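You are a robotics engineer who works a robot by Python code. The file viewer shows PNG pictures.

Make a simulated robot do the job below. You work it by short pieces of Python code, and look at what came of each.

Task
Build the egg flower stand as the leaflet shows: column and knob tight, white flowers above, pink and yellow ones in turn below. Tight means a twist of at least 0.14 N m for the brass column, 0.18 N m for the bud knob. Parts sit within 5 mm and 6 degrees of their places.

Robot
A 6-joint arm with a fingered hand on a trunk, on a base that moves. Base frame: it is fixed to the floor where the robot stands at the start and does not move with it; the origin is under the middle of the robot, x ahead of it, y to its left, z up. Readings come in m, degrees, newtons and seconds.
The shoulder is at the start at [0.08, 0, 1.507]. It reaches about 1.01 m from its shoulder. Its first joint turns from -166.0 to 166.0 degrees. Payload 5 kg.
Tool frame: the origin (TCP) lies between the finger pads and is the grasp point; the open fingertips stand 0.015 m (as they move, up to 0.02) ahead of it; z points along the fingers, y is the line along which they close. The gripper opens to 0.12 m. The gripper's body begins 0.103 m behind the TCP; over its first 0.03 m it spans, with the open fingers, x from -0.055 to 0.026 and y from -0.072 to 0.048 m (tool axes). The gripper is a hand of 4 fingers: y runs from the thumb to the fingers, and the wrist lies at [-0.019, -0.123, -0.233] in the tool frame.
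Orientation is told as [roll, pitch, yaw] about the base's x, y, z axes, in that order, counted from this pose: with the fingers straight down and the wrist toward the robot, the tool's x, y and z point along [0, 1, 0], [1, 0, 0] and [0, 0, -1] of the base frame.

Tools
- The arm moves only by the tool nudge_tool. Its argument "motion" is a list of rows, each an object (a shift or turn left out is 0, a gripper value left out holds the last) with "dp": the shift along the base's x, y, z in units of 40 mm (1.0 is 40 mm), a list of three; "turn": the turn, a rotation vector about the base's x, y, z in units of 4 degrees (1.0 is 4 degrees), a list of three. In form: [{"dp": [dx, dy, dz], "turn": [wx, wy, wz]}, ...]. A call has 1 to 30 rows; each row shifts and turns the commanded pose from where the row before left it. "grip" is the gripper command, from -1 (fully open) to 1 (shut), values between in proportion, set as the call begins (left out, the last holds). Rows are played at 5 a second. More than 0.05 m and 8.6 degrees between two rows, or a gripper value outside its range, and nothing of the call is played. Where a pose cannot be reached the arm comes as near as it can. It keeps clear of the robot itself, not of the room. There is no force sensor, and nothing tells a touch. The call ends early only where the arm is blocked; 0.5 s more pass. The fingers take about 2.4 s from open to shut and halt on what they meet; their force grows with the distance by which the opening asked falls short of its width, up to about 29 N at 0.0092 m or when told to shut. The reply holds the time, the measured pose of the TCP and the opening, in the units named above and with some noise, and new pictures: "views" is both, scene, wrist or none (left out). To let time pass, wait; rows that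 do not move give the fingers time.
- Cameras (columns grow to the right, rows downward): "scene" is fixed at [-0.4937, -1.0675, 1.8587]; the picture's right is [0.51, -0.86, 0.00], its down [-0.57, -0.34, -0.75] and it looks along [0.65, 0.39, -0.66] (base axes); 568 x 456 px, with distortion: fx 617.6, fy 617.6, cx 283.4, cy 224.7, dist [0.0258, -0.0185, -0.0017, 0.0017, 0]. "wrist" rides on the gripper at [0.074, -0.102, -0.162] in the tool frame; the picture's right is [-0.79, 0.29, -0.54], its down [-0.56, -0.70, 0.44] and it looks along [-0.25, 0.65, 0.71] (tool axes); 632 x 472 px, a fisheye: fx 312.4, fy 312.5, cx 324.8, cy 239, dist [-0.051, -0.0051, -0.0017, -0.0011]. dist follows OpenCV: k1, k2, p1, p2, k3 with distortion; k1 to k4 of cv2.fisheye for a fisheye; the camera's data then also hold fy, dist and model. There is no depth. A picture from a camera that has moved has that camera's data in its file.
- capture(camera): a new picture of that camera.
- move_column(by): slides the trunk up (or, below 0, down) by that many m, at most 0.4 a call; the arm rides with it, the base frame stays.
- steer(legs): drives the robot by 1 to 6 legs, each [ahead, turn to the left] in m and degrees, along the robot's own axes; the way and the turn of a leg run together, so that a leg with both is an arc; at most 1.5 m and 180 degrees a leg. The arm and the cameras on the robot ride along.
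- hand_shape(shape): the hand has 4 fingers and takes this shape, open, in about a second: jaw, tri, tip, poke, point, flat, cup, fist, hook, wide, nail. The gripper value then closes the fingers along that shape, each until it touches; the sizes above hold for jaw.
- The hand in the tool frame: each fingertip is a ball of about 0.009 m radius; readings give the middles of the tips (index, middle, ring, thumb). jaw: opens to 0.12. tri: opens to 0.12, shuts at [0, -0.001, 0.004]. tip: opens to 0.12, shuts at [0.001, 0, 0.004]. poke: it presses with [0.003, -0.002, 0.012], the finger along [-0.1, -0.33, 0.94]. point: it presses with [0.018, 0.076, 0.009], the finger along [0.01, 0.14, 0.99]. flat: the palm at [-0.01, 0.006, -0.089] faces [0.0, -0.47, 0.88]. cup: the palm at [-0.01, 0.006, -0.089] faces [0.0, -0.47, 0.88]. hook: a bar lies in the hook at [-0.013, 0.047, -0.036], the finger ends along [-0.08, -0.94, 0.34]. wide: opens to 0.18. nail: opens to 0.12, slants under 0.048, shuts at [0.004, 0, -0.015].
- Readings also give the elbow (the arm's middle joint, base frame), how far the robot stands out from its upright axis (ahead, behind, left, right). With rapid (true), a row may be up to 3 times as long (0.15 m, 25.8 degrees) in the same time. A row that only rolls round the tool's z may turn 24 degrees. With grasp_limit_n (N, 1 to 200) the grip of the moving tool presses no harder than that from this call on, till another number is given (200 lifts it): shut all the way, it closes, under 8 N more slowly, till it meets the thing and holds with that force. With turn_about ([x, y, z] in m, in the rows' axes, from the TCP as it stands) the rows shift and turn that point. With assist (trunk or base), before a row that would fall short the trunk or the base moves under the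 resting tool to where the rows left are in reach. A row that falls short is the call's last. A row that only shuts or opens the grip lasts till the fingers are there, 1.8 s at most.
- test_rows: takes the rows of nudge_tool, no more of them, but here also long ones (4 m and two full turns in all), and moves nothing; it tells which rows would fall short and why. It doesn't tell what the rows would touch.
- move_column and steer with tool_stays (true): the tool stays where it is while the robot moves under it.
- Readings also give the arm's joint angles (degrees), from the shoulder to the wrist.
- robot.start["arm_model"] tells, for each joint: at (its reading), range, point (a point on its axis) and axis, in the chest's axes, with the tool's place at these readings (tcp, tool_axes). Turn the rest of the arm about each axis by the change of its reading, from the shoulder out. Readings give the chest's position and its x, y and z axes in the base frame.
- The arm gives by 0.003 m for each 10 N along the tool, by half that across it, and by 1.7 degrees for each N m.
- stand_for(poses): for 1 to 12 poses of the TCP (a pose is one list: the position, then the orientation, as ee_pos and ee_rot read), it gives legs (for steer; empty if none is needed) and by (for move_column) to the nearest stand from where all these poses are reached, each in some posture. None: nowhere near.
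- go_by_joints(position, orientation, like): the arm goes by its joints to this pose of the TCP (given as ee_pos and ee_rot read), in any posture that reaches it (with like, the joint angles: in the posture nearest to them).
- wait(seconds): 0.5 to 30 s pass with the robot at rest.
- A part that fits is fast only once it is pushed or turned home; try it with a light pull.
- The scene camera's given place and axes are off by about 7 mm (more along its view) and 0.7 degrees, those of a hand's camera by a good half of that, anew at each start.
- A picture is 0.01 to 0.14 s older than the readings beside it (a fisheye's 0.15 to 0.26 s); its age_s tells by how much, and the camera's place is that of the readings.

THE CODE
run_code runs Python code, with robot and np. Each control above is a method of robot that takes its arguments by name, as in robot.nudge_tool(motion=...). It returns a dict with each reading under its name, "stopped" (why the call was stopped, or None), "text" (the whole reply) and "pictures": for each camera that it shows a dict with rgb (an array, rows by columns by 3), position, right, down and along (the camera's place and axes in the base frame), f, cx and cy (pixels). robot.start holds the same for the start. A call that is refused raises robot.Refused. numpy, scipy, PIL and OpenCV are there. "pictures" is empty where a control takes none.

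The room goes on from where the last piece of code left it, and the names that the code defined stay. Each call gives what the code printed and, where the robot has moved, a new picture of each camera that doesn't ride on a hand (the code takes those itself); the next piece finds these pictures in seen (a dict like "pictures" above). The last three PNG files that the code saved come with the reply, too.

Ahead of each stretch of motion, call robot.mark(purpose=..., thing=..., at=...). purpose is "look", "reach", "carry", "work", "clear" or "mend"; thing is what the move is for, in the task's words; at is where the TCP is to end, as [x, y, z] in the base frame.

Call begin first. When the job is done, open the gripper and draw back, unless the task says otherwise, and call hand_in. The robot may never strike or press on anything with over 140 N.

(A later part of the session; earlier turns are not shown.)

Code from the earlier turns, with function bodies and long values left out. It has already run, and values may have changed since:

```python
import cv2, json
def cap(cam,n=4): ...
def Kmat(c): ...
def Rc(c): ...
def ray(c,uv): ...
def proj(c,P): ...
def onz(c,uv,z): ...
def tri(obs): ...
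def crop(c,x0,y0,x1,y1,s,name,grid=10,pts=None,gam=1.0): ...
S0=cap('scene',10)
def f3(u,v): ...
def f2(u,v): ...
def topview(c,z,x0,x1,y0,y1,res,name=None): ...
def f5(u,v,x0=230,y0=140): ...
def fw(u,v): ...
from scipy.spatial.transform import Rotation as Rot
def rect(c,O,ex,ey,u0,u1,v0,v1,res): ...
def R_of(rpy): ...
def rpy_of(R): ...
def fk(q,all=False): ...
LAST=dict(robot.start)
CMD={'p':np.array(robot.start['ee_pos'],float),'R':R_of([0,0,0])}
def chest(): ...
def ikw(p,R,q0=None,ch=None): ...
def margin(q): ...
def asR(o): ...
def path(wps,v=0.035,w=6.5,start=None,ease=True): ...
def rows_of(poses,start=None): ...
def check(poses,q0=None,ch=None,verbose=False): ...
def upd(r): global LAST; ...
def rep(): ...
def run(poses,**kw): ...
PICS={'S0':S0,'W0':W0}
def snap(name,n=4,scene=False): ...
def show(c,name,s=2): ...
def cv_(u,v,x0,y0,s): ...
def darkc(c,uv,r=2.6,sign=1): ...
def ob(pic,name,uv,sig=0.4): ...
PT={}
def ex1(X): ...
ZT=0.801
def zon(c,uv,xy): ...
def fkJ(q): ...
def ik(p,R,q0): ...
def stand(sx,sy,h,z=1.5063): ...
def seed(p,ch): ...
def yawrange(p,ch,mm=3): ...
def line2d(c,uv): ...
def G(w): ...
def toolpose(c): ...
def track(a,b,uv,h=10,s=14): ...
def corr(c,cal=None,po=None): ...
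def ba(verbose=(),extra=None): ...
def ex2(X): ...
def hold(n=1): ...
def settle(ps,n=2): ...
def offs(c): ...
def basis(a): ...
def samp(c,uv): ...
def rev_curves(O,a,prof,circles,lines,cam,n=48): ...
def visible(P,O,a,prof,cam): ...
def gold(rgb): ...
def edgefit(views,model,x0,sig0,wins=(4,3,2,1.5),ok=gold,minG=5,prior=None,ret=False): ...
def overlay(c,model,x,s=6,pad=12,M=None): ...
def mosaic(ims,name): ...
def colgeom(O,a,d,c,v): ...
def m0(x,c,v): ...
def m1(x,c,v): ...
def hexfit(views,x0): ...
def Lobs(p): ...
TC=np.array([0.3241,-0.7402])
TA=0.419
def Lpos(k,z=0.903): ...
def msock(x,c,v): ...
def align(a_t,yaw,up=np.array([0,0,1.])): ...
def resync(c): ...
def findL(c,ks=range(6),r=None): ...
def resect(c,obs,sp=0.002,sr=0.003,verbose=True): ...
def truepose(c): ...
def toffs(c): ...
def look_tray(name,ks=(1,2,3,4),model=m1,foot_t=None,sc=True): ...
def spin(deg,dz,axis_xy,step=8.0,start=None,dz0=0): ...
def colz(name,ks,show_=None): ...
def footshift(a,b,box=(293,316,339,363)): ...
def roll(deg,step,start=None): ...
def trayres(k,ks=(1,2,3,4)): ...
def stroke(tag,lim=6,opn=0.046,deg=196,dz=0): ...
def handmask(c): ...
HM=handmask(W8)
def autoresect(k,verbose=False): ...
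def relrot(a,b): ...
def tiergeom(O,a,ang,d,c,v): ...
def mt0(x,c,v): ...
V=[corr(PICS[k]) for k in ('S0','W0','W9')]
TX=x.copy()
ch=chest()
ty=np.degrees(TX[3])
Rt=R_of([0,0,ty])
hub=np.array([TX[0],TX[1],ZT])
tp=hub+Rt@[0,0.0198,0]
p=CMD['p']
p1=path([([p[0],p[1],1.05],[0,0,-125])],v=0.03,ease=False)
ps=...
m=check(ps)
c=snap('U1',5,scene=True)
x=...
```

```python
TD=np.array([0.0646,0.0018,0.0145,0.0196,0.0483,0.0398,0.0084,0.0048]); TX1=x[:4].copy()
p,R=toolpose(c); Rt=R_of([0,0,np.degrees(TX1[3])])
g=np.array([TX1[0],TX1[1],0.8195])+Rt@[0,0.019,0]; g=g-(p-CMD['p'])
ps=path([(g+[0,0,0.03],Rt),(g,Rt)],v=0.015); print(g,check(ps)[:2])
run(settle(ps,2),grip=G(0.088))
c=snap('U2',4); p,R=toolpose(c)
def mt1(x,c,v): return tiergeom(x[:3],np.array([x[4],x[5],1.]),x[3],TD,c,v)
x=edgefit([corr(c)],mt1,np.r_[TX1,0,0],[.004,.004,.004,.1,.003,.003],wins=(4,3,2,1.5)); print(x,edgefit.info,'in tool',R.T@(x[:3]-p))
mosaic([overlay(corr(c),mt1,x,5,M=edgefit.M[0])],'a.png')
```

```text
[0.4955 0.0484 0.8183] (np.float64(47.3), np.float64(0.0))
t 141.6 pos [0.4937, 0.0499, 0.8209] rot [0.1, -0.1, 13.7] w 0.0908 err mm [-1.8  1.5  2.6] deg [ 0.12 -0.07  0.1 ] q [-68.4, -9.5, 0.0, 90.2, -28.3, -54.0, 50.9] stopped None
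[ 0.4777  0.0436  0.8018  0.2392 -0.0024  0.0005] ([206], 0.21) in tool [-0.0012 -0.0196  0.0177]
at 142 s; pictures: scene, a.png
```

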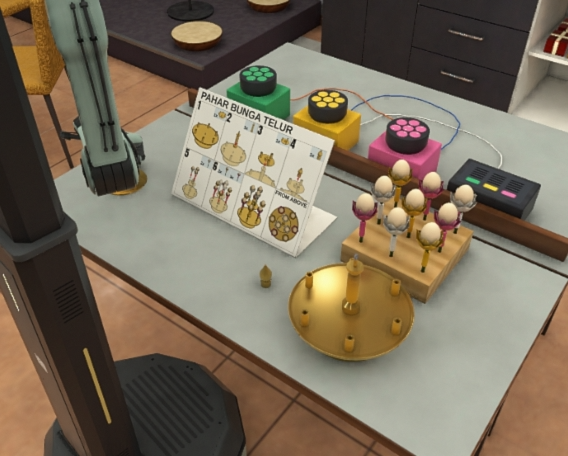

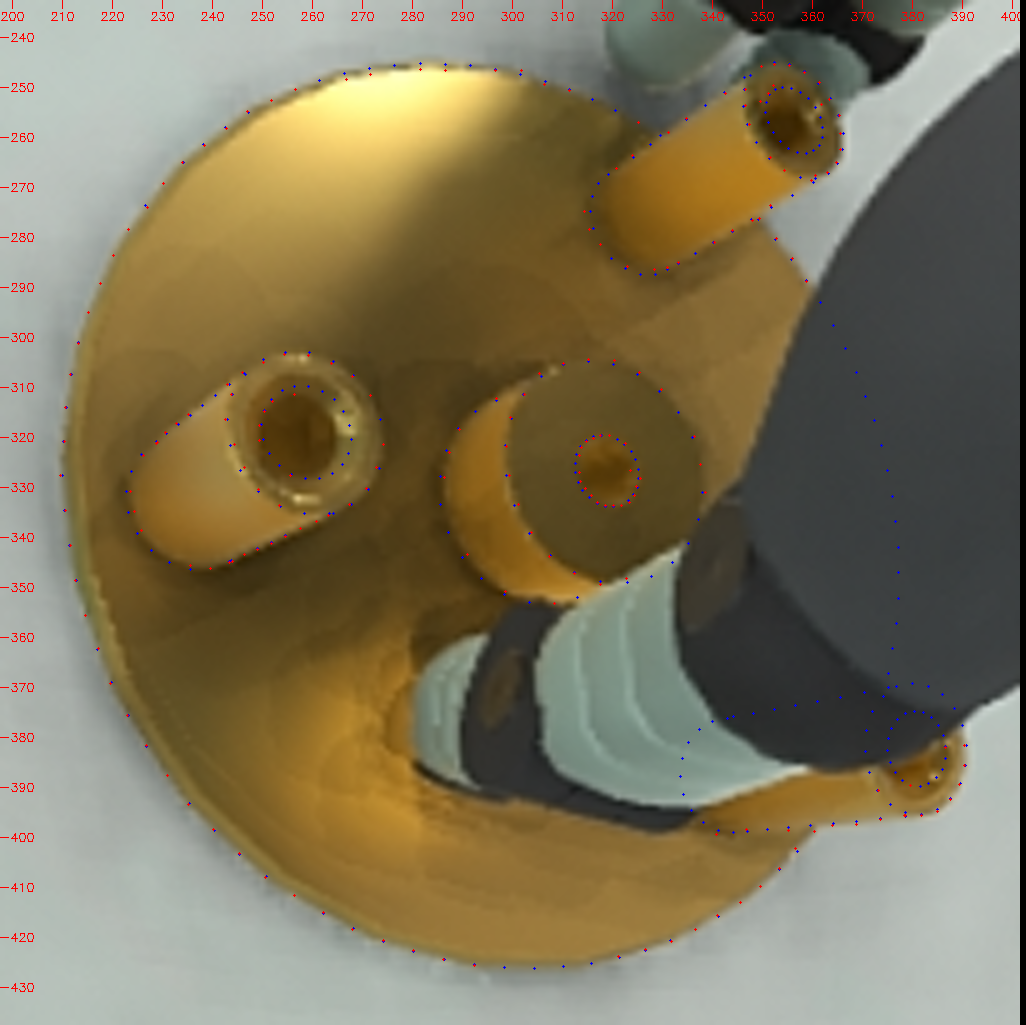

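```python
g=CMD['p']+CMD['R']@[-0.001,-0.0005,0]
run([(g,CMD['R'])]*8,grip=1.0,grasp_limit_n=16); print(LAST['fingertips'])
c=snap('U3',4); p,R=toolpose(c)
x=edgefit([corr(c)],mt1,np.r_[p+R@[0,-0.019,0.0177],TX1[3],0,0],[.004,.004,.004,.1,.05,.05],wins=(5,4,3,2,1.5)); print(x,edgefit.info,'in tool',R.T@(x[:3]-p))
mosaic([overlay(corr(c),mt1,x,5,M=edgefit.M[0],pad=25)],'a.png')
```

```text
t 143.7 pos [0.4927, 0.0485, 0.8203] rot [0.0, -0.1, 13.7] w 0.0642 err mm [-2.6  1.2  2. ] deg [ 0.02 -0.1   0.1 ] q [-68.3, -9.7, 0.0, 90.5, -28.2, -54.1, 50.8] stopped None
[[0.0105, 0.0412, 0.0054], [-0.0115, 0.0407, 0.0044], [-0.033, -0.0082, -0.0667], [0.0002, -0.0424, 0.0036]]
[ 0.476   0.0431  0.8007  0.2372 -0.0045  0.0031] ([190], 0.23) in tool [-0.0004 -0.0194  0.0185]
at 144 s; pictures: scene, a.png
```

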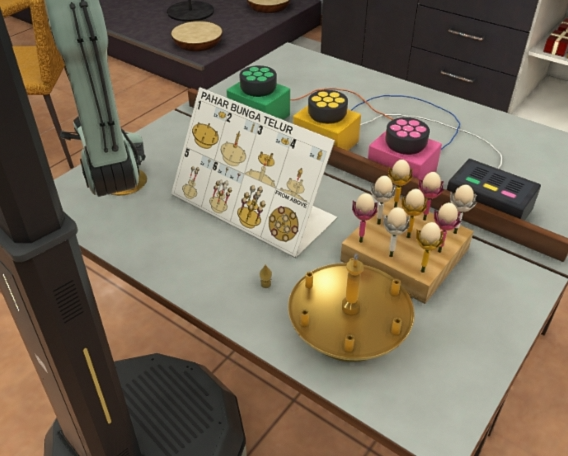

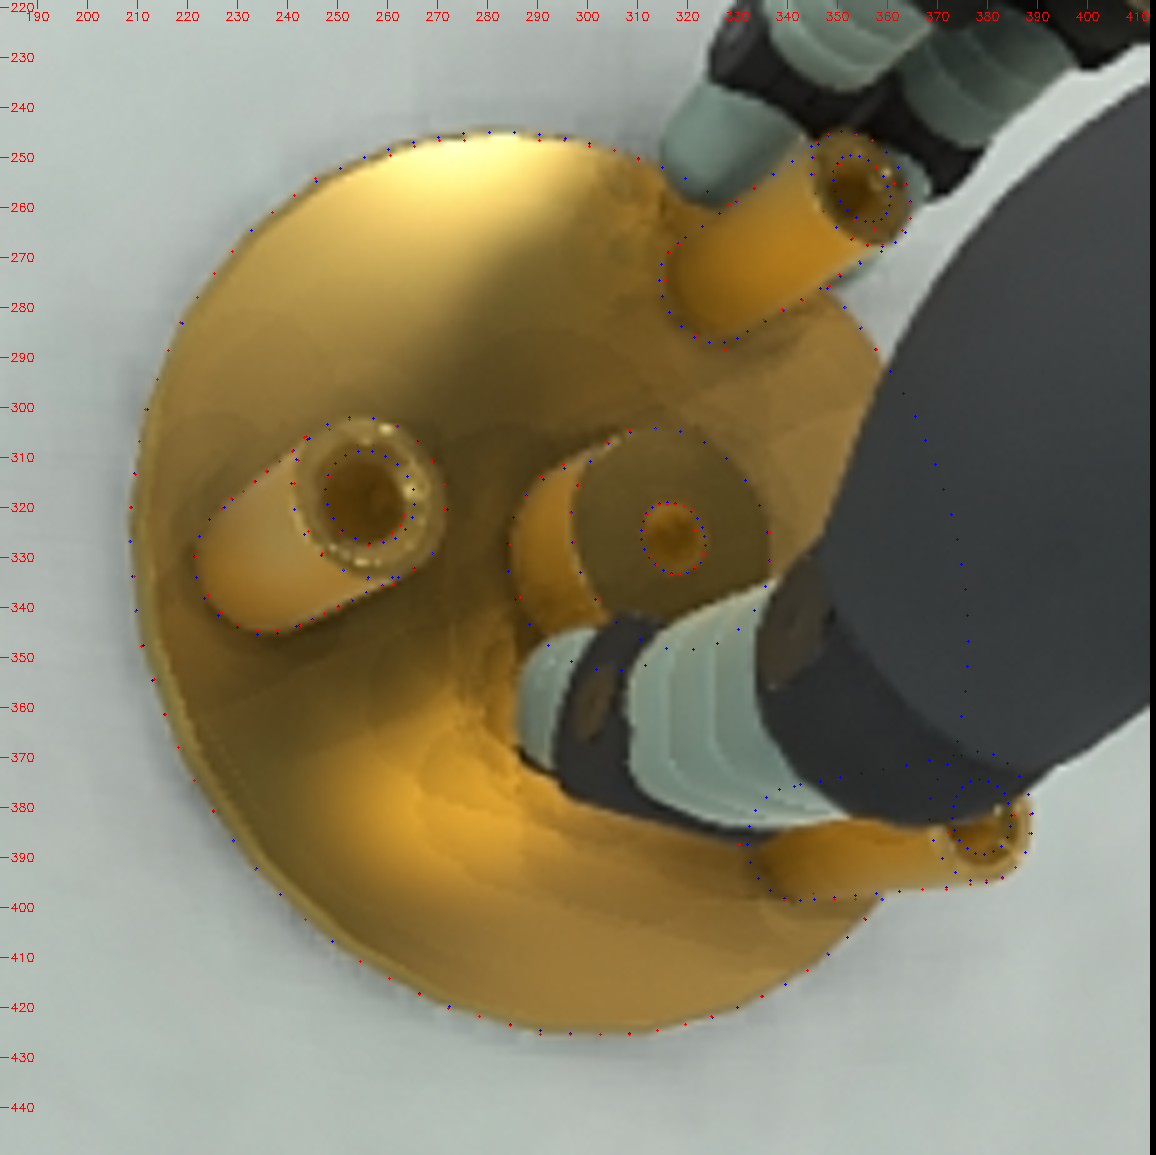

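```python
def tier_in_hand(name,x0=None,views=None):
    c=PICS[name]; p,R=truepose(c); yaw=np.arctan2(R[1,1],R[0,1]); a=R@tier_a
    x=edgefit(views or [corr(c)],mt1,np.r_[p+R@tier_t,yaw+tier_y,a[0]/a[2],a[1]/a[2]],[.004,.004,.004,.1,.08,.08],wins=(5,4,3,2,1.5,1.5))
    t=R.T@(x[:3]-p); a=R.T@[x[4],x[5],1]; print(x,edgefit.info,'in tool',t,a,np.degrees(x[3]-yaw)); return x,t,a,x[3]-yaw
tier_t=np.array([-0.0004,-0.0194,0.0185]); tier_a=np.array([0,0,-1.]); tier_y=0
yawU=np.degrees(TA)+30-120
robot.mark(purpose='carry',thing='upper tier',at=[TC[0]+0.008,TC[1]-0.018,1.013])
p=CMD['p']
run(path([(p+[0,0,0.04],CMD['R'])],v=0.015)); print(LAST['fingertips'])
snap('U4',3); x,t,a,dy=tier_in_hand('U4')
if np.linalg.norm(t-tier_t)<0.003 and np.hypot(a[0],a[1])<0.06:
    tier_t,tier_a,tier_y=t,a,dy
    R=align(tier_a,yawU-np.degrees(tier_y)); hp=np.array([TC[0],TC[1],1.04])-R@tier_t
    ps=path([([0.505,0.04,0.98],[0,0,12]),([0.525,-0.01,1.075],[0,0,5]),([0.56,-0.3,1.12],[0,0,-20]),([0.46,-0.58,1.115],[0,0,-52]),(hp+[0.015,0.02,0.025],R),(hp,R)],v=0.04,w=7)
    m=check(ps); print(len(ps),m[:2]); t_=robot.test_rows(motion=rows_of(ps[:30]))['text']; print(t_); assert 'every row' in t_
    run(settle(ps,3)); print(LAST['fingertips'])
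    c=snap('U5',6,scene=True); print(offs(c),findL(c)); show(c,'a.png'); crop(PICS['U5s'],290,170,420,330,7,'b.png')
else:
    mosaic([overlay(corr(PICS['U4']),mt1,x,5,M=edgefit.M[0],pad=25)],'a.png')
```

```text
t 144.9 pos [0.494, 0.0484, 0.8599] rot [0.1, -0.2, 13.7] w 0.0569 err mm [-1.3  1.1  1.6] deg [ 0.14 -0.17  0.1 ] q [-68.1, -10.9, 0.0, 98.4, -26.2, -59.9, 47.1] stopped None
[[0.0127, 0.0384, 0.0046], [-0.0134, 0.0383, 0.0047], [-0.0332, -0.0061, -0.0774], [-0.0001, -0.0383, 0.0041]]
[ 0.4781  0.0438  0.8412  0.2497 -0.0047  0.0004] ([189], 0.22) in tool [-0.0005 -0.0174  0.0185] [ 0.0049 -0.0006 -1.    ] 0.6764951760887935
28 (np.float64(2.8), np.float64(0.0))
every row is in reach
fingertips at the last pose, as now bent (base frame): [[0.356, -0.785, 1.055], [0.333, -0.796, 1.055], [0.297, -0.763, 1.137], [0.314, -0.72, 1.056]]
t 151.8 pos [0.3279, -0.7553, 1.0621] rot [0.1, 0.0, -66.6] w 0.0558 err mm [-3.5  0.7  3.6] deg [-0.11  0.15  0.07] q [66.1, 9.3, 0.0, 111.0, 8.9, -84.4, -12.7] stopped None
[[0.0132, 0.037, 0.0047], [-0.0134, 0.0383, 0.0047], [-0.0325, -0.0055, -0.0781], [-0.0002, -0.0384, 0.0031]]
(array([-0.0017, -0.0016,  0.003 ]), array([-0.0872,  0.0838,  0.1197])) {0: (array([152.76  , 301.1699]), array([ 1.5, -0.6])), 1: (array([158.3125, 403.0279]), array([ 0.7, -1.9])), 2: (array([253.1227, 447.712 ]), array([ 1.2, -1.1])), 3: (array([325.7784, 384.5321]), array([ 7.7, -9.2])), 4: (array([305.062 , 319.1815]), array([0.4, 9.9])), 5: (array([230.5962, 261.5025]), array([ 0.3, -1.5]))}
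at 152 s; pictures: scene, a.png, b.png
```

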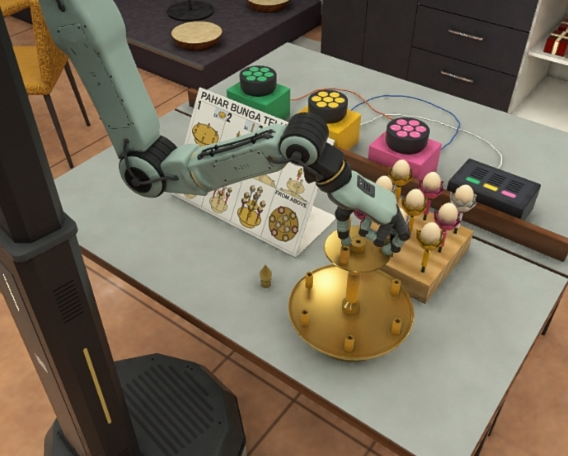

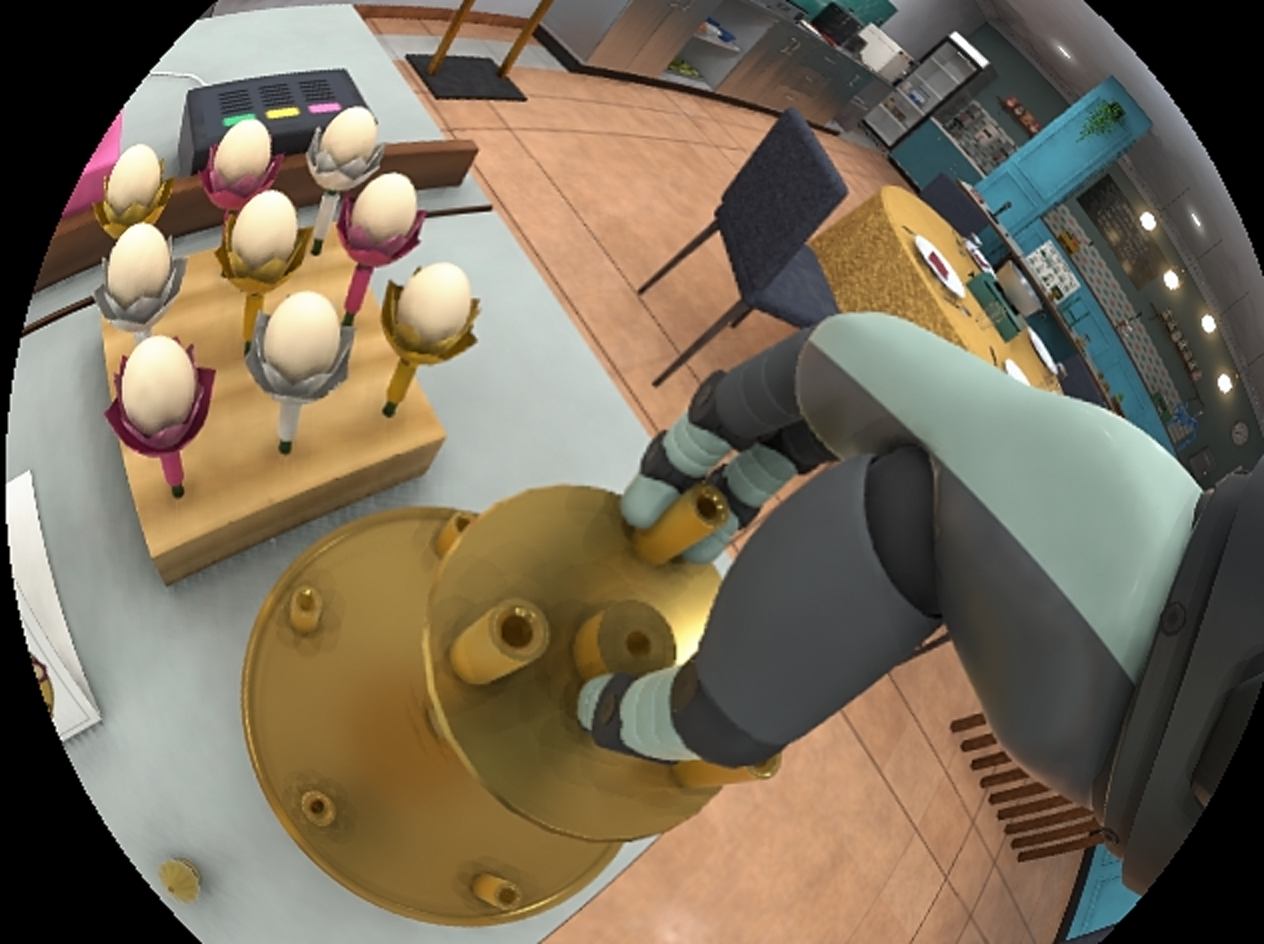

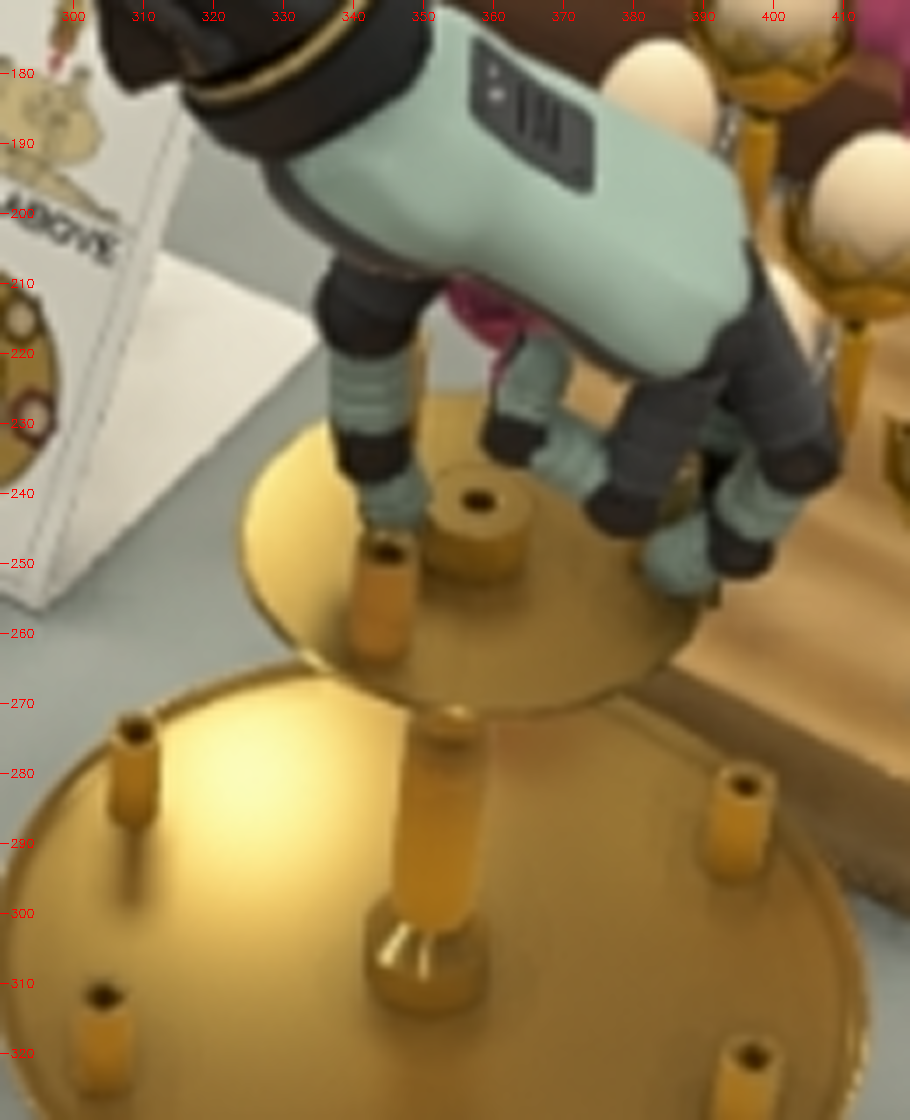

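```python
print({k:(findL(PICS['U1s'],[k])[k][0]-findL(S0,[k])[k][0]).round(2) for k in (1,2,3,4,5)})
UP=np.array([0,0,1.])
def mrim(x,c,v):
    P,T=rev_curves(np.array([x[2],x[3],x[0]]),UP,None,[(0,x[1])],[],c['position'],n=120); return P,T,np.ones(len(P),bool)
for k in ('W8','W9','W11'): PICS[k]['mask']=HM
V=[corr(PICS[k]) for k in ('S0','W1','W8')]
x=edgefit(V,mrim,[0.88,0.132,*TC],[.01,.005,.002,.002],wins=(5,3,2,1.5),minG=15); print('rim',x,edgefit.info); RIM=x[:2].copy()
SK=np.array([0.8704,0.9031,0.0084,0.0045])
def traycurves(c,v,rim=True):
    P,T,vis=msock(SK,c,v)
    if rim:
        P2,T2,v2=mrim([*RIM,*TC],c,v); P=np.r_[P,P2[::2]];T=np.r_[T,T2[::2]]
        if v: vis=np.r_[vis,v2[::2]]
    return P,T,vis
def resect_e(c,curves=traycurves,mask=None,wins=(3,2,1.5,1.2),sp=0.002,sr=0.003,show_=None):
    c0=corr(c); c0['mask']=mask; C=c0['position']
    def mod(x,cc,v):
        P,T,vis=curves(cc,v); Q=Rot.from_rotvec(x[3:]).as_matrix(); return C+(P-C)@Q.T+x[:3],T@Q.T,vis
    x=edgefit([c0],mod,np.zeros(6),np.array([sp]*3+[sr]*3)*1.5,wins=wins,ok=None); R=Rc(c0)
    if show_: mosaic([overlay(c0,mod,x,5,M=edgefit.M[0])],show_)
    c['po']=c.get('po',np.zeros(6))+np.r_[-R.T@x[:3],-R.T@x[3:]]
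    print('po',(c['po']*1000).round(1),edgefit.info)
c=PICS['U5']
m=np.zeros((472,632),np.uint8); cv2.circle(m,(295,332),92,1,-1); m=(m>0)|HM
resect_e(c,mask=m,show_='a.png'); print(toffs(c))
x,t,a,dy=tier_in_hand('U5')
x2,t2,a2,dy2=tier_in_hand('U5',views=[corr(c),corr(PICS['U5s'])])
mosaic([overlay(c_,mt1,x2,s_,M=m_) for c_,m_,s_ in zip([corr(c),corr(PICS['U5s'])],edgefit.M,(4,8))],'b.png')
s=corr(PICS['U1s'])
xc=edgefit([s],m1,[*TC,0.8705,0,0],[.002,.002,.0002,.003,.003],wins=(2,1.5,1.2)); print('column in scene',xc)
crop(s,335,245,375,320,14,'c.png',10,pts=proj(s,[[*TC,z] for z in (0.9945,1.0145,1.0245)]))
print(TC,np.degrees(x[3]),yawU)
```

```text
{1: array([ 0.07, -0.02]), 2: array([-0.02, -0.03]), 3: array([0.04, 0.08]), 4: array([0.06, 0.07]), 5: array([ 0.01, -0.03])}
rim [ 0.8732  0.131   0.3243 -0.7397] ([97, 78, 80], 0.21)
po [-1.7  0.9 -0.9 -1.   1.3  0.2] ([218], 0.19)
(array([-0.0017,  0.0003,  0.0024]), array([-0.1095,  0.1383,  0.0473]))
[ 0.3229 -0.7412  1.0421 -1.1446  0.0042  0.0057] ([204], 0.25) in tool [-0.0005 -0.0159  0.0188] [ 0.0081 -0.0034 -1.    ] 1.042122459126521
[ 0.3228 -0.7416  1.0417 -1.1451  0.0044  0.0065] ([203, 190], 0.3) in tool [-0.0007 -0.0157  0.0192] [ 0.0086 -0.004  -1.    ] 1.013670913706717
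column in scene [ 0.3239 -0.7406  0.8705 -0.0002 -0.0002]
[ 0.3241 -0.7402] -65.58004914994514 -65.9930683840185
at 152 s; pictures: a.png, b.png, c.png
```

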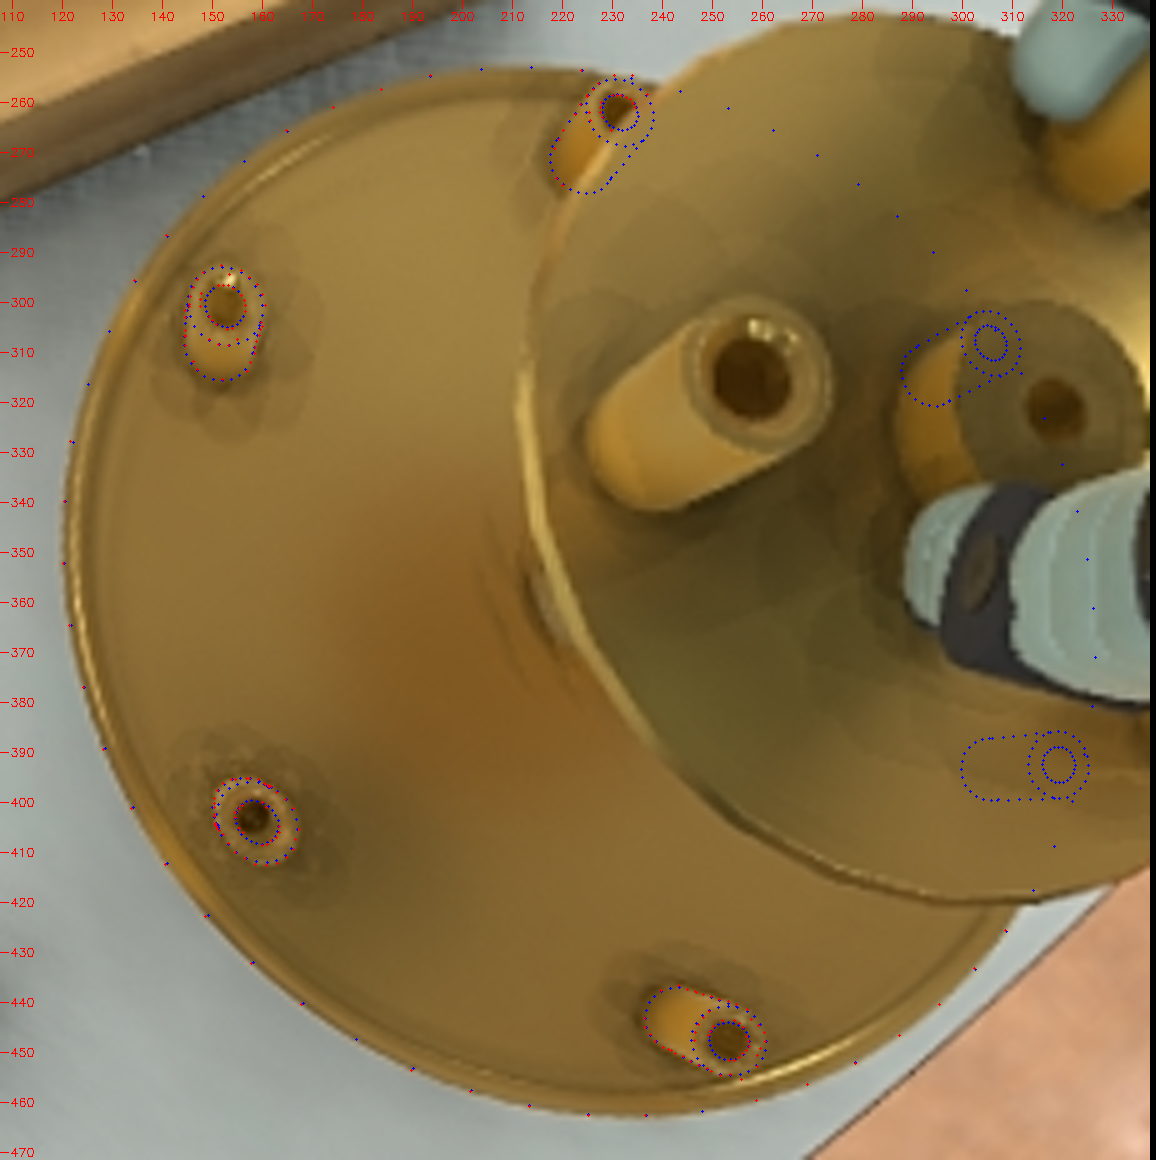

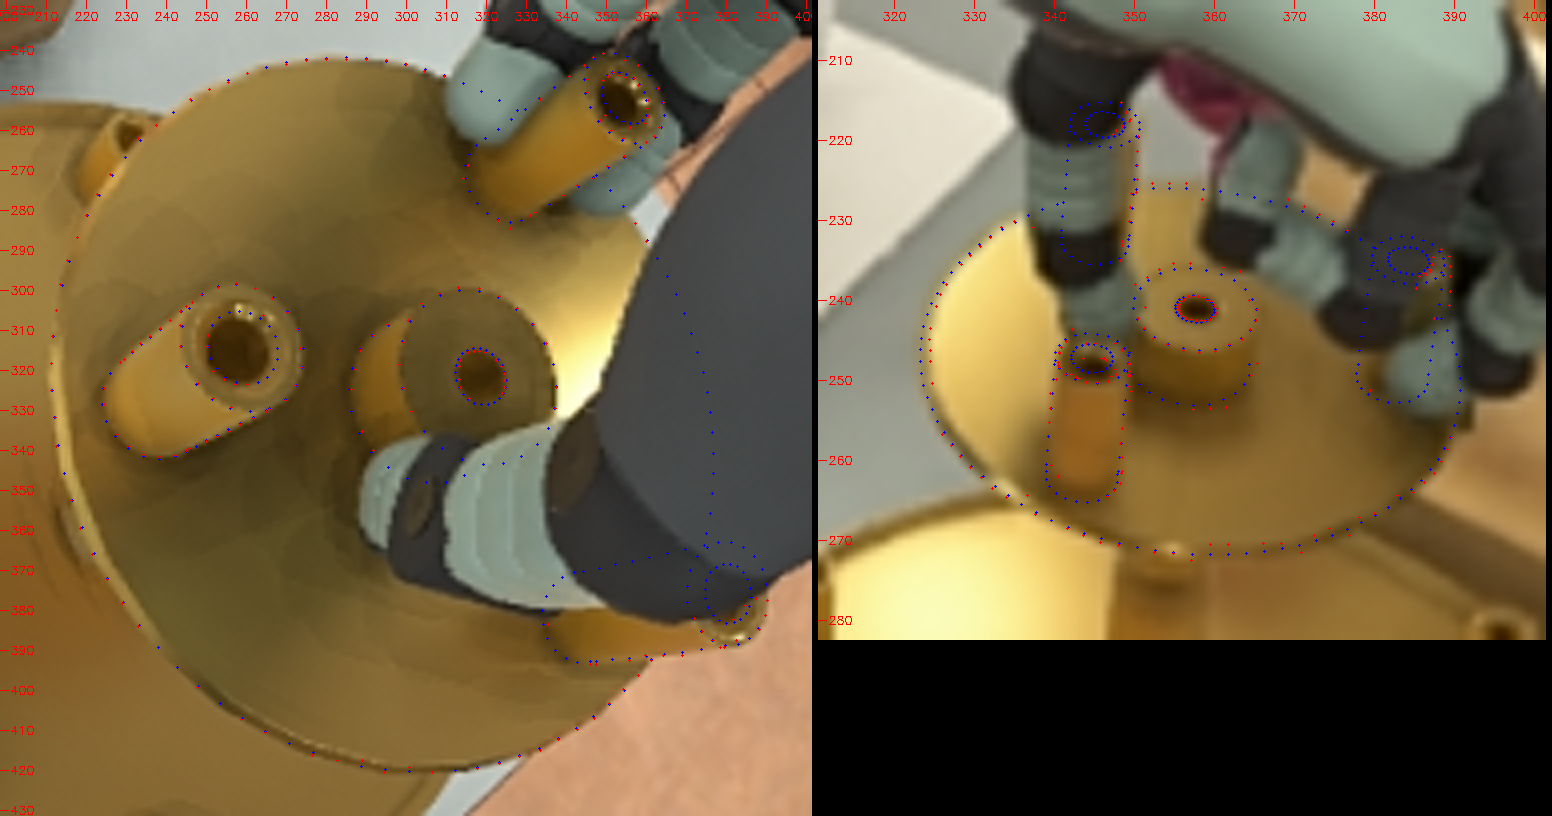

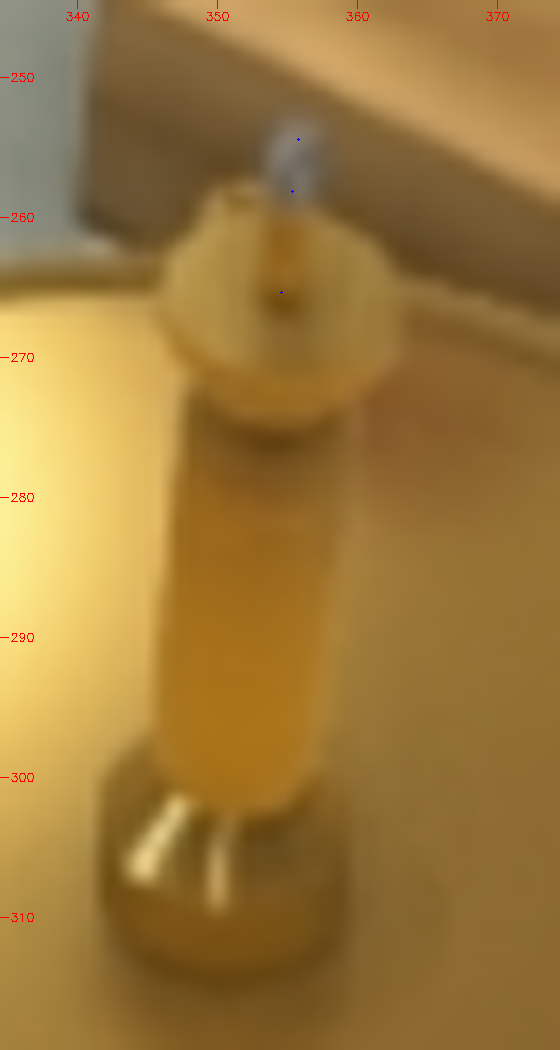

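```python
def fix(piv,dpos,a,dyaw=0):
    """rigid correction about world point piv: make axis a vertical, turn by dyaw, shift by dpos -> new commanded pose"""
    a=np.array(a,float)/np.linalg.norm(a); ax=np.cross(a,UP); s=np.linalg.norm(ax)
    Q=Rot.from_euler('z',dyaw,degrees=True).as_matrix()@Rot.from_rotvec(ax/max(s,1e-12)*np.arctan2(s,a[2])).as_matrix()
    return piv+Q@(CMD['p']-piv)+dpos,Q@CMD['R']
xm=(x+x2)/2; tier_t,tier_a,tier_y=t,a,dy
p,R=fix(xm[:3],np.array([TC[0]-xm[0],TC[1]+0.0002-xm[1],0]),[xm[4],xm[5],1],yawU-np.degrees(xm[3]))
ps=[(p+[0,0,-dz],R) for dz in (0.005,0.011,0.015,0.018,0.021,0.024)]
run(settle(ps,2)); print(LAST['fingertips'])
c=snap('U6',5,scene=True); m=np.zeros((472,632),np.uint8); cv2.circle(m,(295,332),92,1,-1); TM=(m>0)|HM
resect_e(c,mask=TM); print(toffs(c)); x,t,a,dy=tier_in_hand('U6',views=[corr(c),corr(PICS['U6s'])])
mosaic([overlay(c_,mt1,x,s_,M=m_) for c_,m_,s_ in zip([corr(c),corr(PICS['U6s'])],edgefit.M,(4,8))],'b.png')
```

```text
t 153.5 pos [0.3302, -0.7563, 1.0368] rot [0.4, 0.3, -67.1] w 0.0553 err mm [-2.2 -1.6  2.4] deg [-0.06  0.25 -0.03] q [65.8, 8.1, 0.0, 108.0, 8.9, -80.3, -12.5] stopped None
[[0.0135, 0.0362, 0.0052], [-0.0133, 0.0382, 0.0042], [-0.0325, -0.0055, -0.0781], [-0.0002, -0.0384, 0.0031]]
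po [-1.1 -0.2  0.2  1.   1.9  0.8] ([215], 0.21)
(array([-0.0004, -0.0003,  0.0011]), array([-0.0969,  0.0347, -0.0536]))
[ 0.3245 -0.7408  1.0164 -1.1415  0.0094  0.0051] ([193, 186], 0.32) in tool [-0.0016 -0.016   0.0191] [ 0.0208 -0.0042 -0.9998] 1.7159772380251714
at 154 s; pictures: scene, b.png
```

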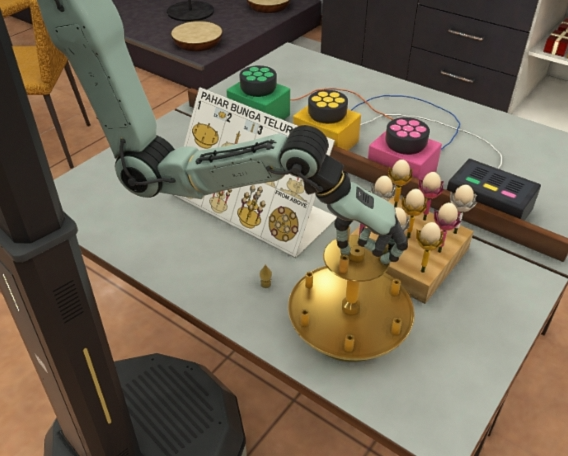

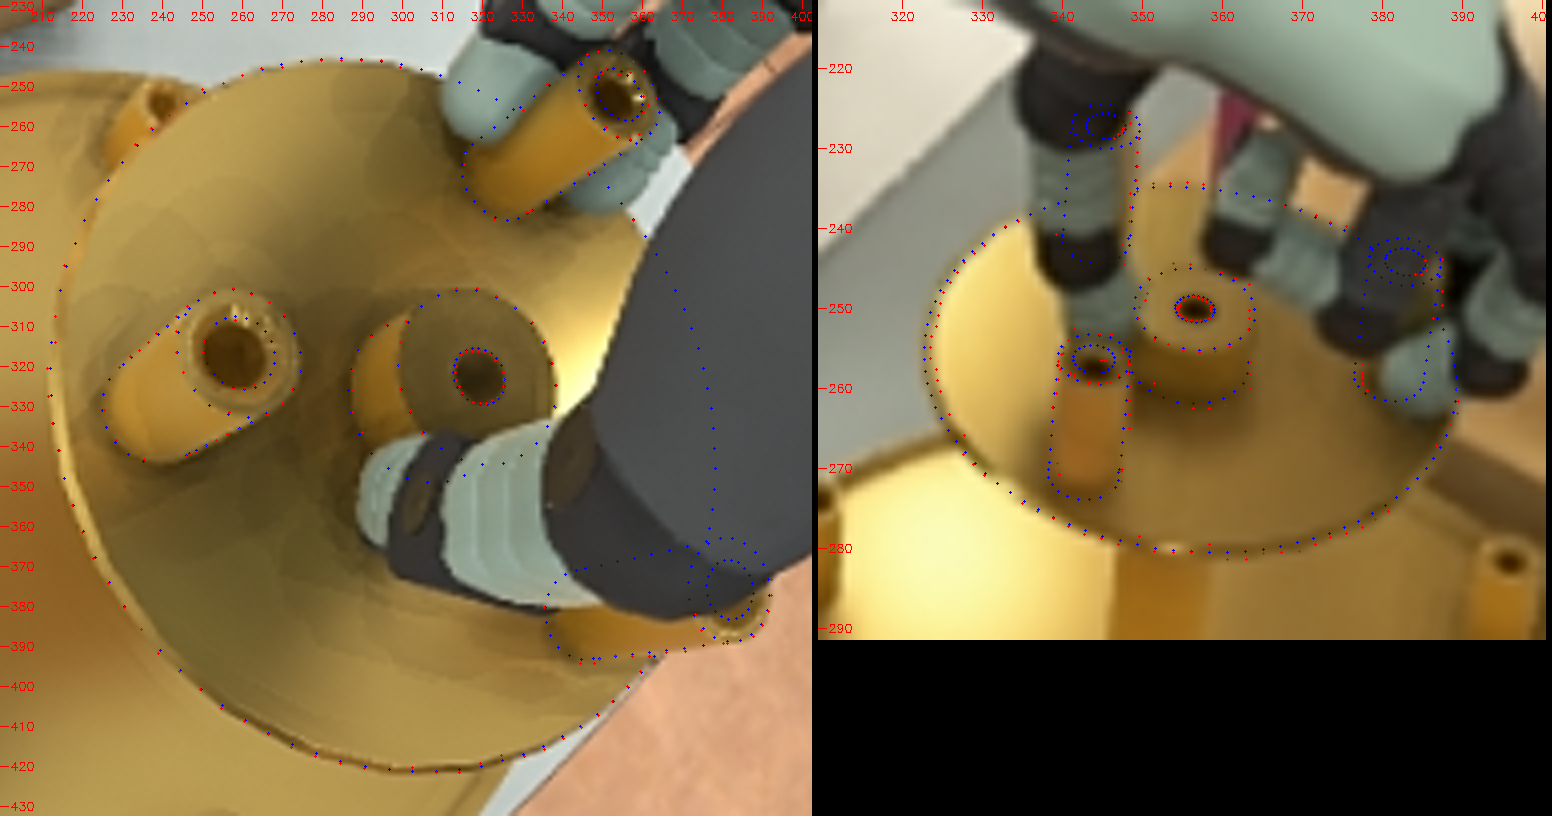

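```python
tier_t,tier_a,tier_y=t,a,dy
p,R=fix(x[:3],np.array([-0.0004,0.0003,0]),[x[4]*.6,x[5]*.6,1],yawU-np.degrees(x[3]))
ps=[(p+[0,0,-dz],R) for dz in (0.003,0.008,0.013,0.017,0.020,0.0225,0.0245)]
run(settle(ps,2)); print(LAST['fingertips'])
c=snap('U7',5,scene=True)
resect_e(c,mask=TM); print(toffs(c)); x,t,a,dy=tier_in_hand('U7',views=[corr(c),corr(PICS['U7s'])]); print(np.degrees(x[3]))
mosaic([overlay(c_,mt1,x,s_,M=m_) for c_,m_,s_ in zip([corr(c),corr(PICS['U7s'])],edgefit.M,(4,8))],'b.png')
```

```text
t 155.4 pos [0.3294, -0.7542, 1.0143] rot [1.0, 0.2, -67.5] w 0.0552 err mm [-2.4  0.4  4.4] deg [-0.09 -0.02  0.15] q [66.0, 7.0, 0.0, 105.4, 9.2, -76.6, -12.6] stopped None
[[0.0144, 0.0363, 0.005], [-0.0133, 0.0372, 0.0046], [-0.0325, -0.0055, -0.0781], [-0.0002, -0.0384, 0.0031]]
po [-2.5 -0.8  0.7 -1.1  1.9 -1.3] ([214], 0.23)
(array([ 0.0004, -0.0001,  0.0037]), array([-0.239 , -0.067 ,  0.0616]))
[ 0.3245 -0.7408  0.9945 -1.1441  0.0065  0.0104] ([187, 183], 0.32) in tool [-0.0021 -0.0157  0.0192] [ 0.0272 -0.008  -0.9997] 2.0402154644961423
-65.55170477762037
at 155 s; pictures: scene, b.png
```

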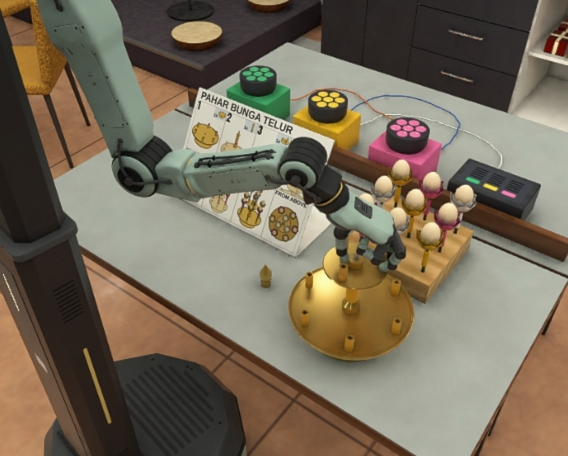

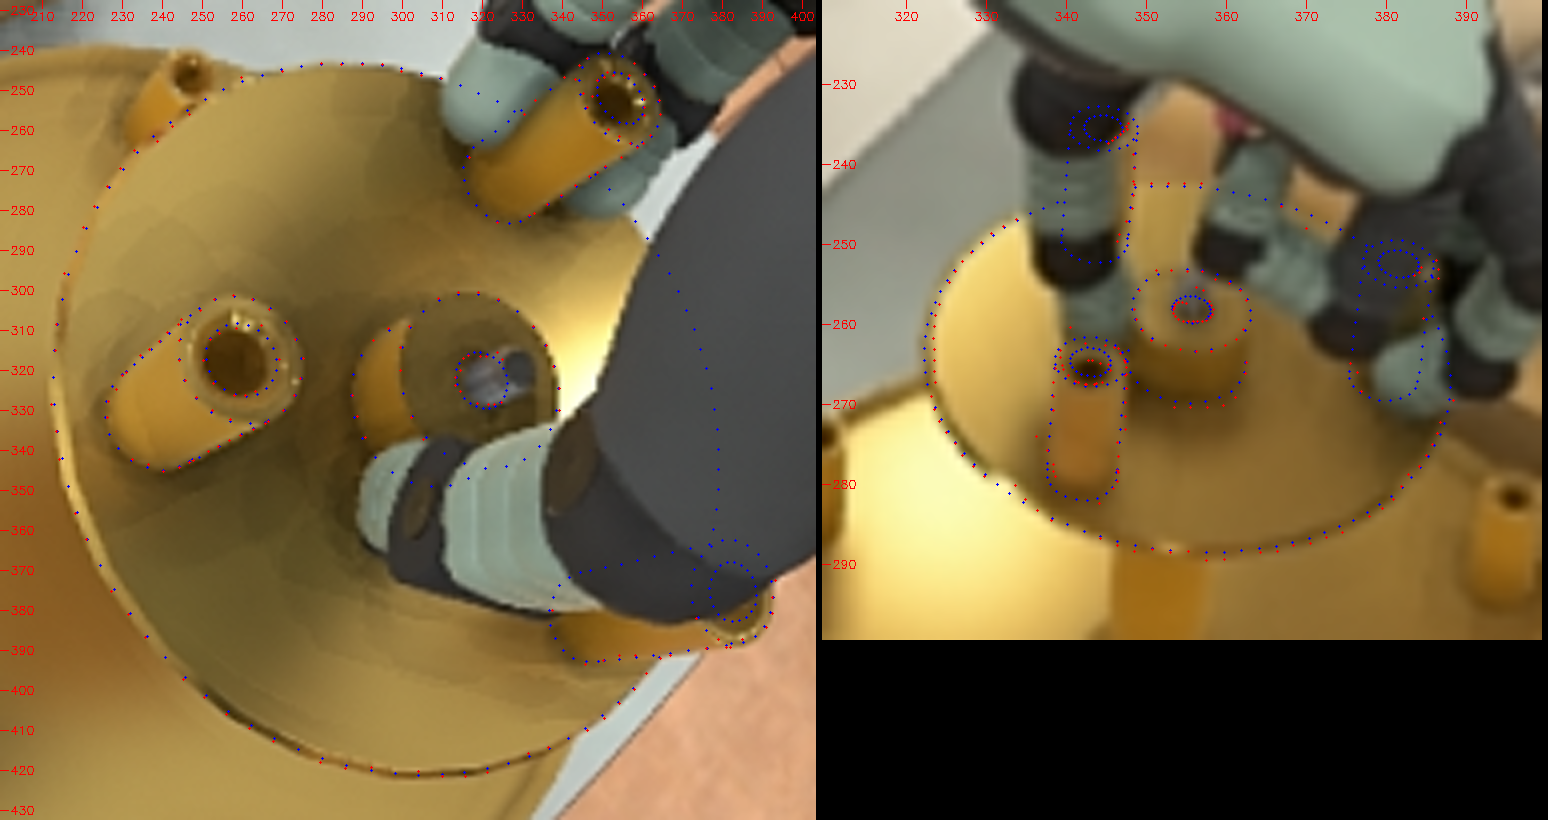

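```python
autoresect('W12')
ims=[]
for k,s in (('S0',12),('W9',10),('W12',10),('W0',12)):
    c=corr(PICS[k]); uv=proj(c,[[0.3475,-0.5155,0.801],[0.3475,-0.5155,0.865]]); x0,y0=(uv.min(0)-14).astype(int); x1,y1=(uv.max(0)+14).astype(int)
    ims.append(crop(c,x0,y0,x1,min(y1,472),s,None,10,pts=proj(c,[[0.3475,-0.5155,z] for z in np.arange(0.801,0.87,0.01)])))
mosaic(ims,'a.png'); print(PT['knobtip'])
```

```text
[ 0.3464 -0.5152  0.8647]
at 155 s; pictures: a.png
```

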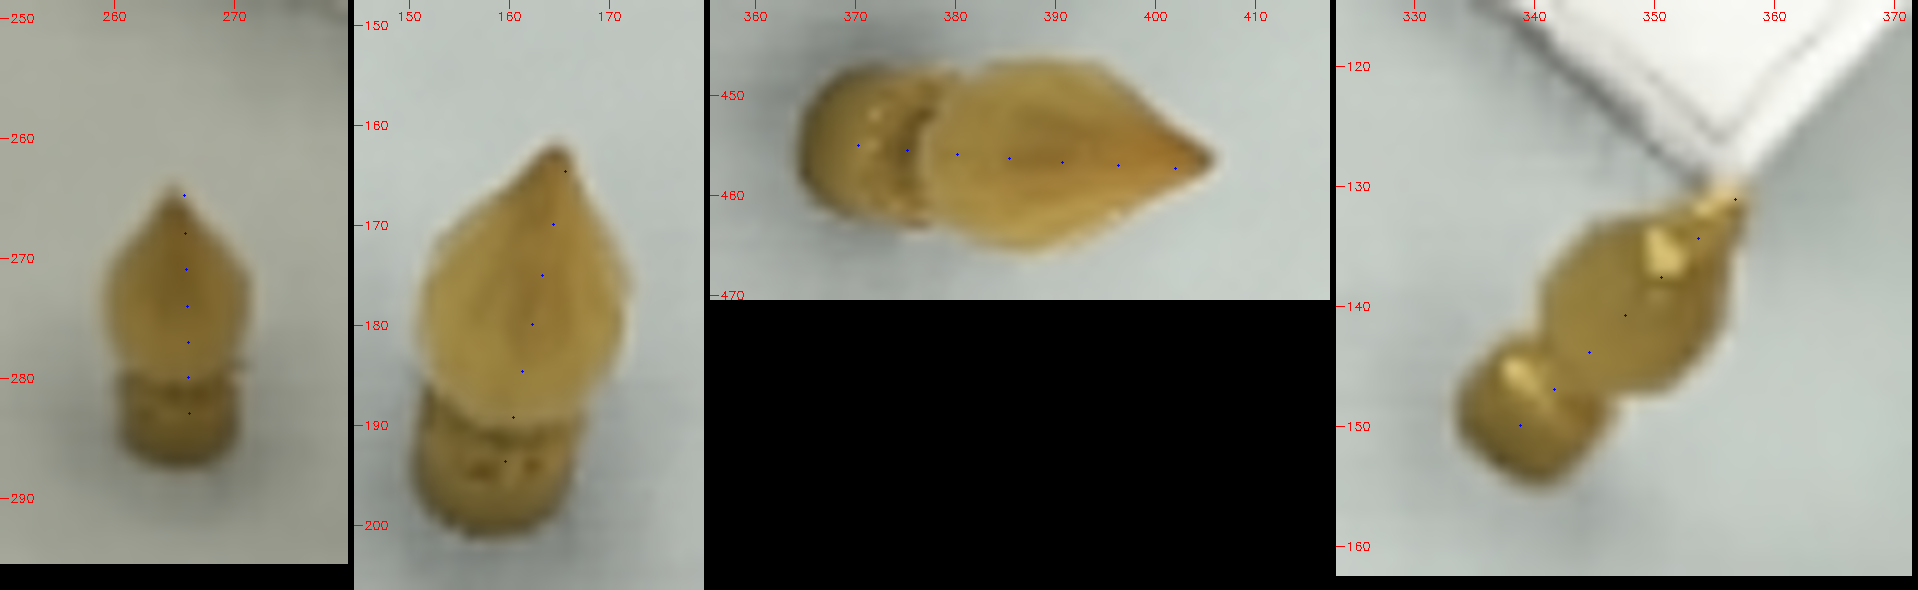

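```python
KN=np.array([0.3465,-0.5145]); p=CMD['p']; R=CMD['R']
robot.mark(purpose='clear',thing='upper tier',at=[p[0],p[1],1.07])
ps=hold(3)+path([(p+[0,0,0.06],R)],v=0.025)
run(ps,grip=G(0.082)); snap('U8',5,scene=True)
Rk=R_of([0,0,8]); g=np.array([KN[0]+0.001,KN[1],0.8375])
ps=path([([0.34,-0.62,1.07],[0,0,-35]),([KN[0],KN[1],0.95],[0,0,2]),(g+[0,0,0.05],Rk),(g,Rk)],v=0.035,w=8)
m=check(ps); print(len(ps),m[:2]); t_=robot.test_rows(motion=rows_of(ps))['text']; print(t_)
for (P,R_),q in list(zip(ps,m[2])): print(P.round(3),rpy_of(R_)[2].round(0),q.round(0),(ch[0]+ch[1]@fkJ(q)[3][2]).round(2))
assert 'every row' in t_
robot.mark(purpose='reach',thing='bud knob',at=g.tolist())
run(settle(ps,2),grip=G(0.056))
c=snap('K1',5,scene=True); print(offs(c))
crop(c,230,220,400,390,7,'a.png',10,pts=proj(corr(c),[[*KN,z] for z in np.arange(0.801,0.87,0.01)]))
crop(PICS['K1s'],290,200,420,370,7,'b.png')
```

```text
t 157.8 pos [0.328, -0.7546, 1.0701] rot [1.0, 0.3, -67.6] w 0.0824 err mm [-3.8 -0.   0.2] deg [0.   0.02 0.05] q [66.3, 9.7, 0.0, 112.0, 9.1, -85.9, -11.3] stopped None
14 (np.float64(15.5), np.float64(0.0))
every row is in reach
fingertips at the last pose, as now bent (base frame): [[0.394, -0.496, 0.834], [0.397, -0.518, 0.834], [0.341, -0.548, 0.904], [0.295, -0.521, 0.835]]
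[ 0.333 -0.738  1.07 ] -64.0 [ 66.   8.   0. 114.  11. -87. -14.] [ 0.21 -0.33  1.16]
[ 0.335 -0.705  1.07 ] -57.0 [ 67.   5.   0. 118.  16. -89. -21.] [ 0.21 -0.31  1.15]
[ 0.337 -0.673  1.07 ] -49.0 [ 68.   2.   0. 121.  20. -92. -28.] [ 0.21 -0.29  1.15]
[ 0.339 -0.643  1.07 ] -41.0 [ 69.  -0.   0. 124.  24. -95. -34.] [ 0.2  -0.28  1.15]
[ 0.34  -0.616  1.07 ] -34.0 [ 70.  -2.   0. 126.  28. -98. -41.] [ 0.2  -0.26  1.14]
[ 0.342 -0.588  1.059] -26.0 [ 70.  -5.   0. 127.  32. -99. -48.] [ 0.2  -0.25  1.14]
[ 0.343 -0.562  1.038] -19.0 [  70.   -8.    0.  126.   34. -100.  -55.] [ 0.2  -0.22  1.14]
[ 0.344 -0.54   1.013] -13.0 [ 70. -10.   0. 124.  36. -99. -62.] [ 0.2  -0.21  1.14]
[ 0.345 -0.523  0.985] -6.0 [ 70. -11.   0. 120.  37. -98. -70.] [ 0.2  -0.2   1.15]
[ 0.346 -0.515  0.954] 1.0 [ 70. -11.   0. 114.  37. -98. -79.] [ 0.2  -0.2   1.15]
[ 0.347 -0.514  0.921] 5.0 [ 70. -10.   0. 108.  37. -96. -85.] [ 0.2  -0.21  1.14]
[ 0.348 -0.514  0.887] 8.0 [ 69.  -9.   0. 101.  37. -93. -91.] [ 0.2  -0.21  1.14]
[ 0.348 -0.514  0.854] 8.0 [ 69.  -9.   0.  95.  37. -89. -94.] [ 0.2  -0.22  1.14]
[ 0.348 -0.514  0.838] 8.0 [ 69.  -8.   0.  92.  37. -87. -96.] [ 0.2  -0.22  1.14]
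t 161.1 pos [0.3435, -0.5158, 0.8393] rot [0.1, 0.0, 7.8] w 0.0562 err mm [-4.  -1.3  1.8] deg [ 0.1   0.01 -0.2 ] q [70.1, -8.2, 0.0, 92.3, 37.0, -87.2, -96.0] stopped None
(array([-0.0034, -0.0002,  0.0003]), array([ 0.2127, -0.0603, -0.2107]))
at 161 s; pictures: scene, a.png, b.png
```

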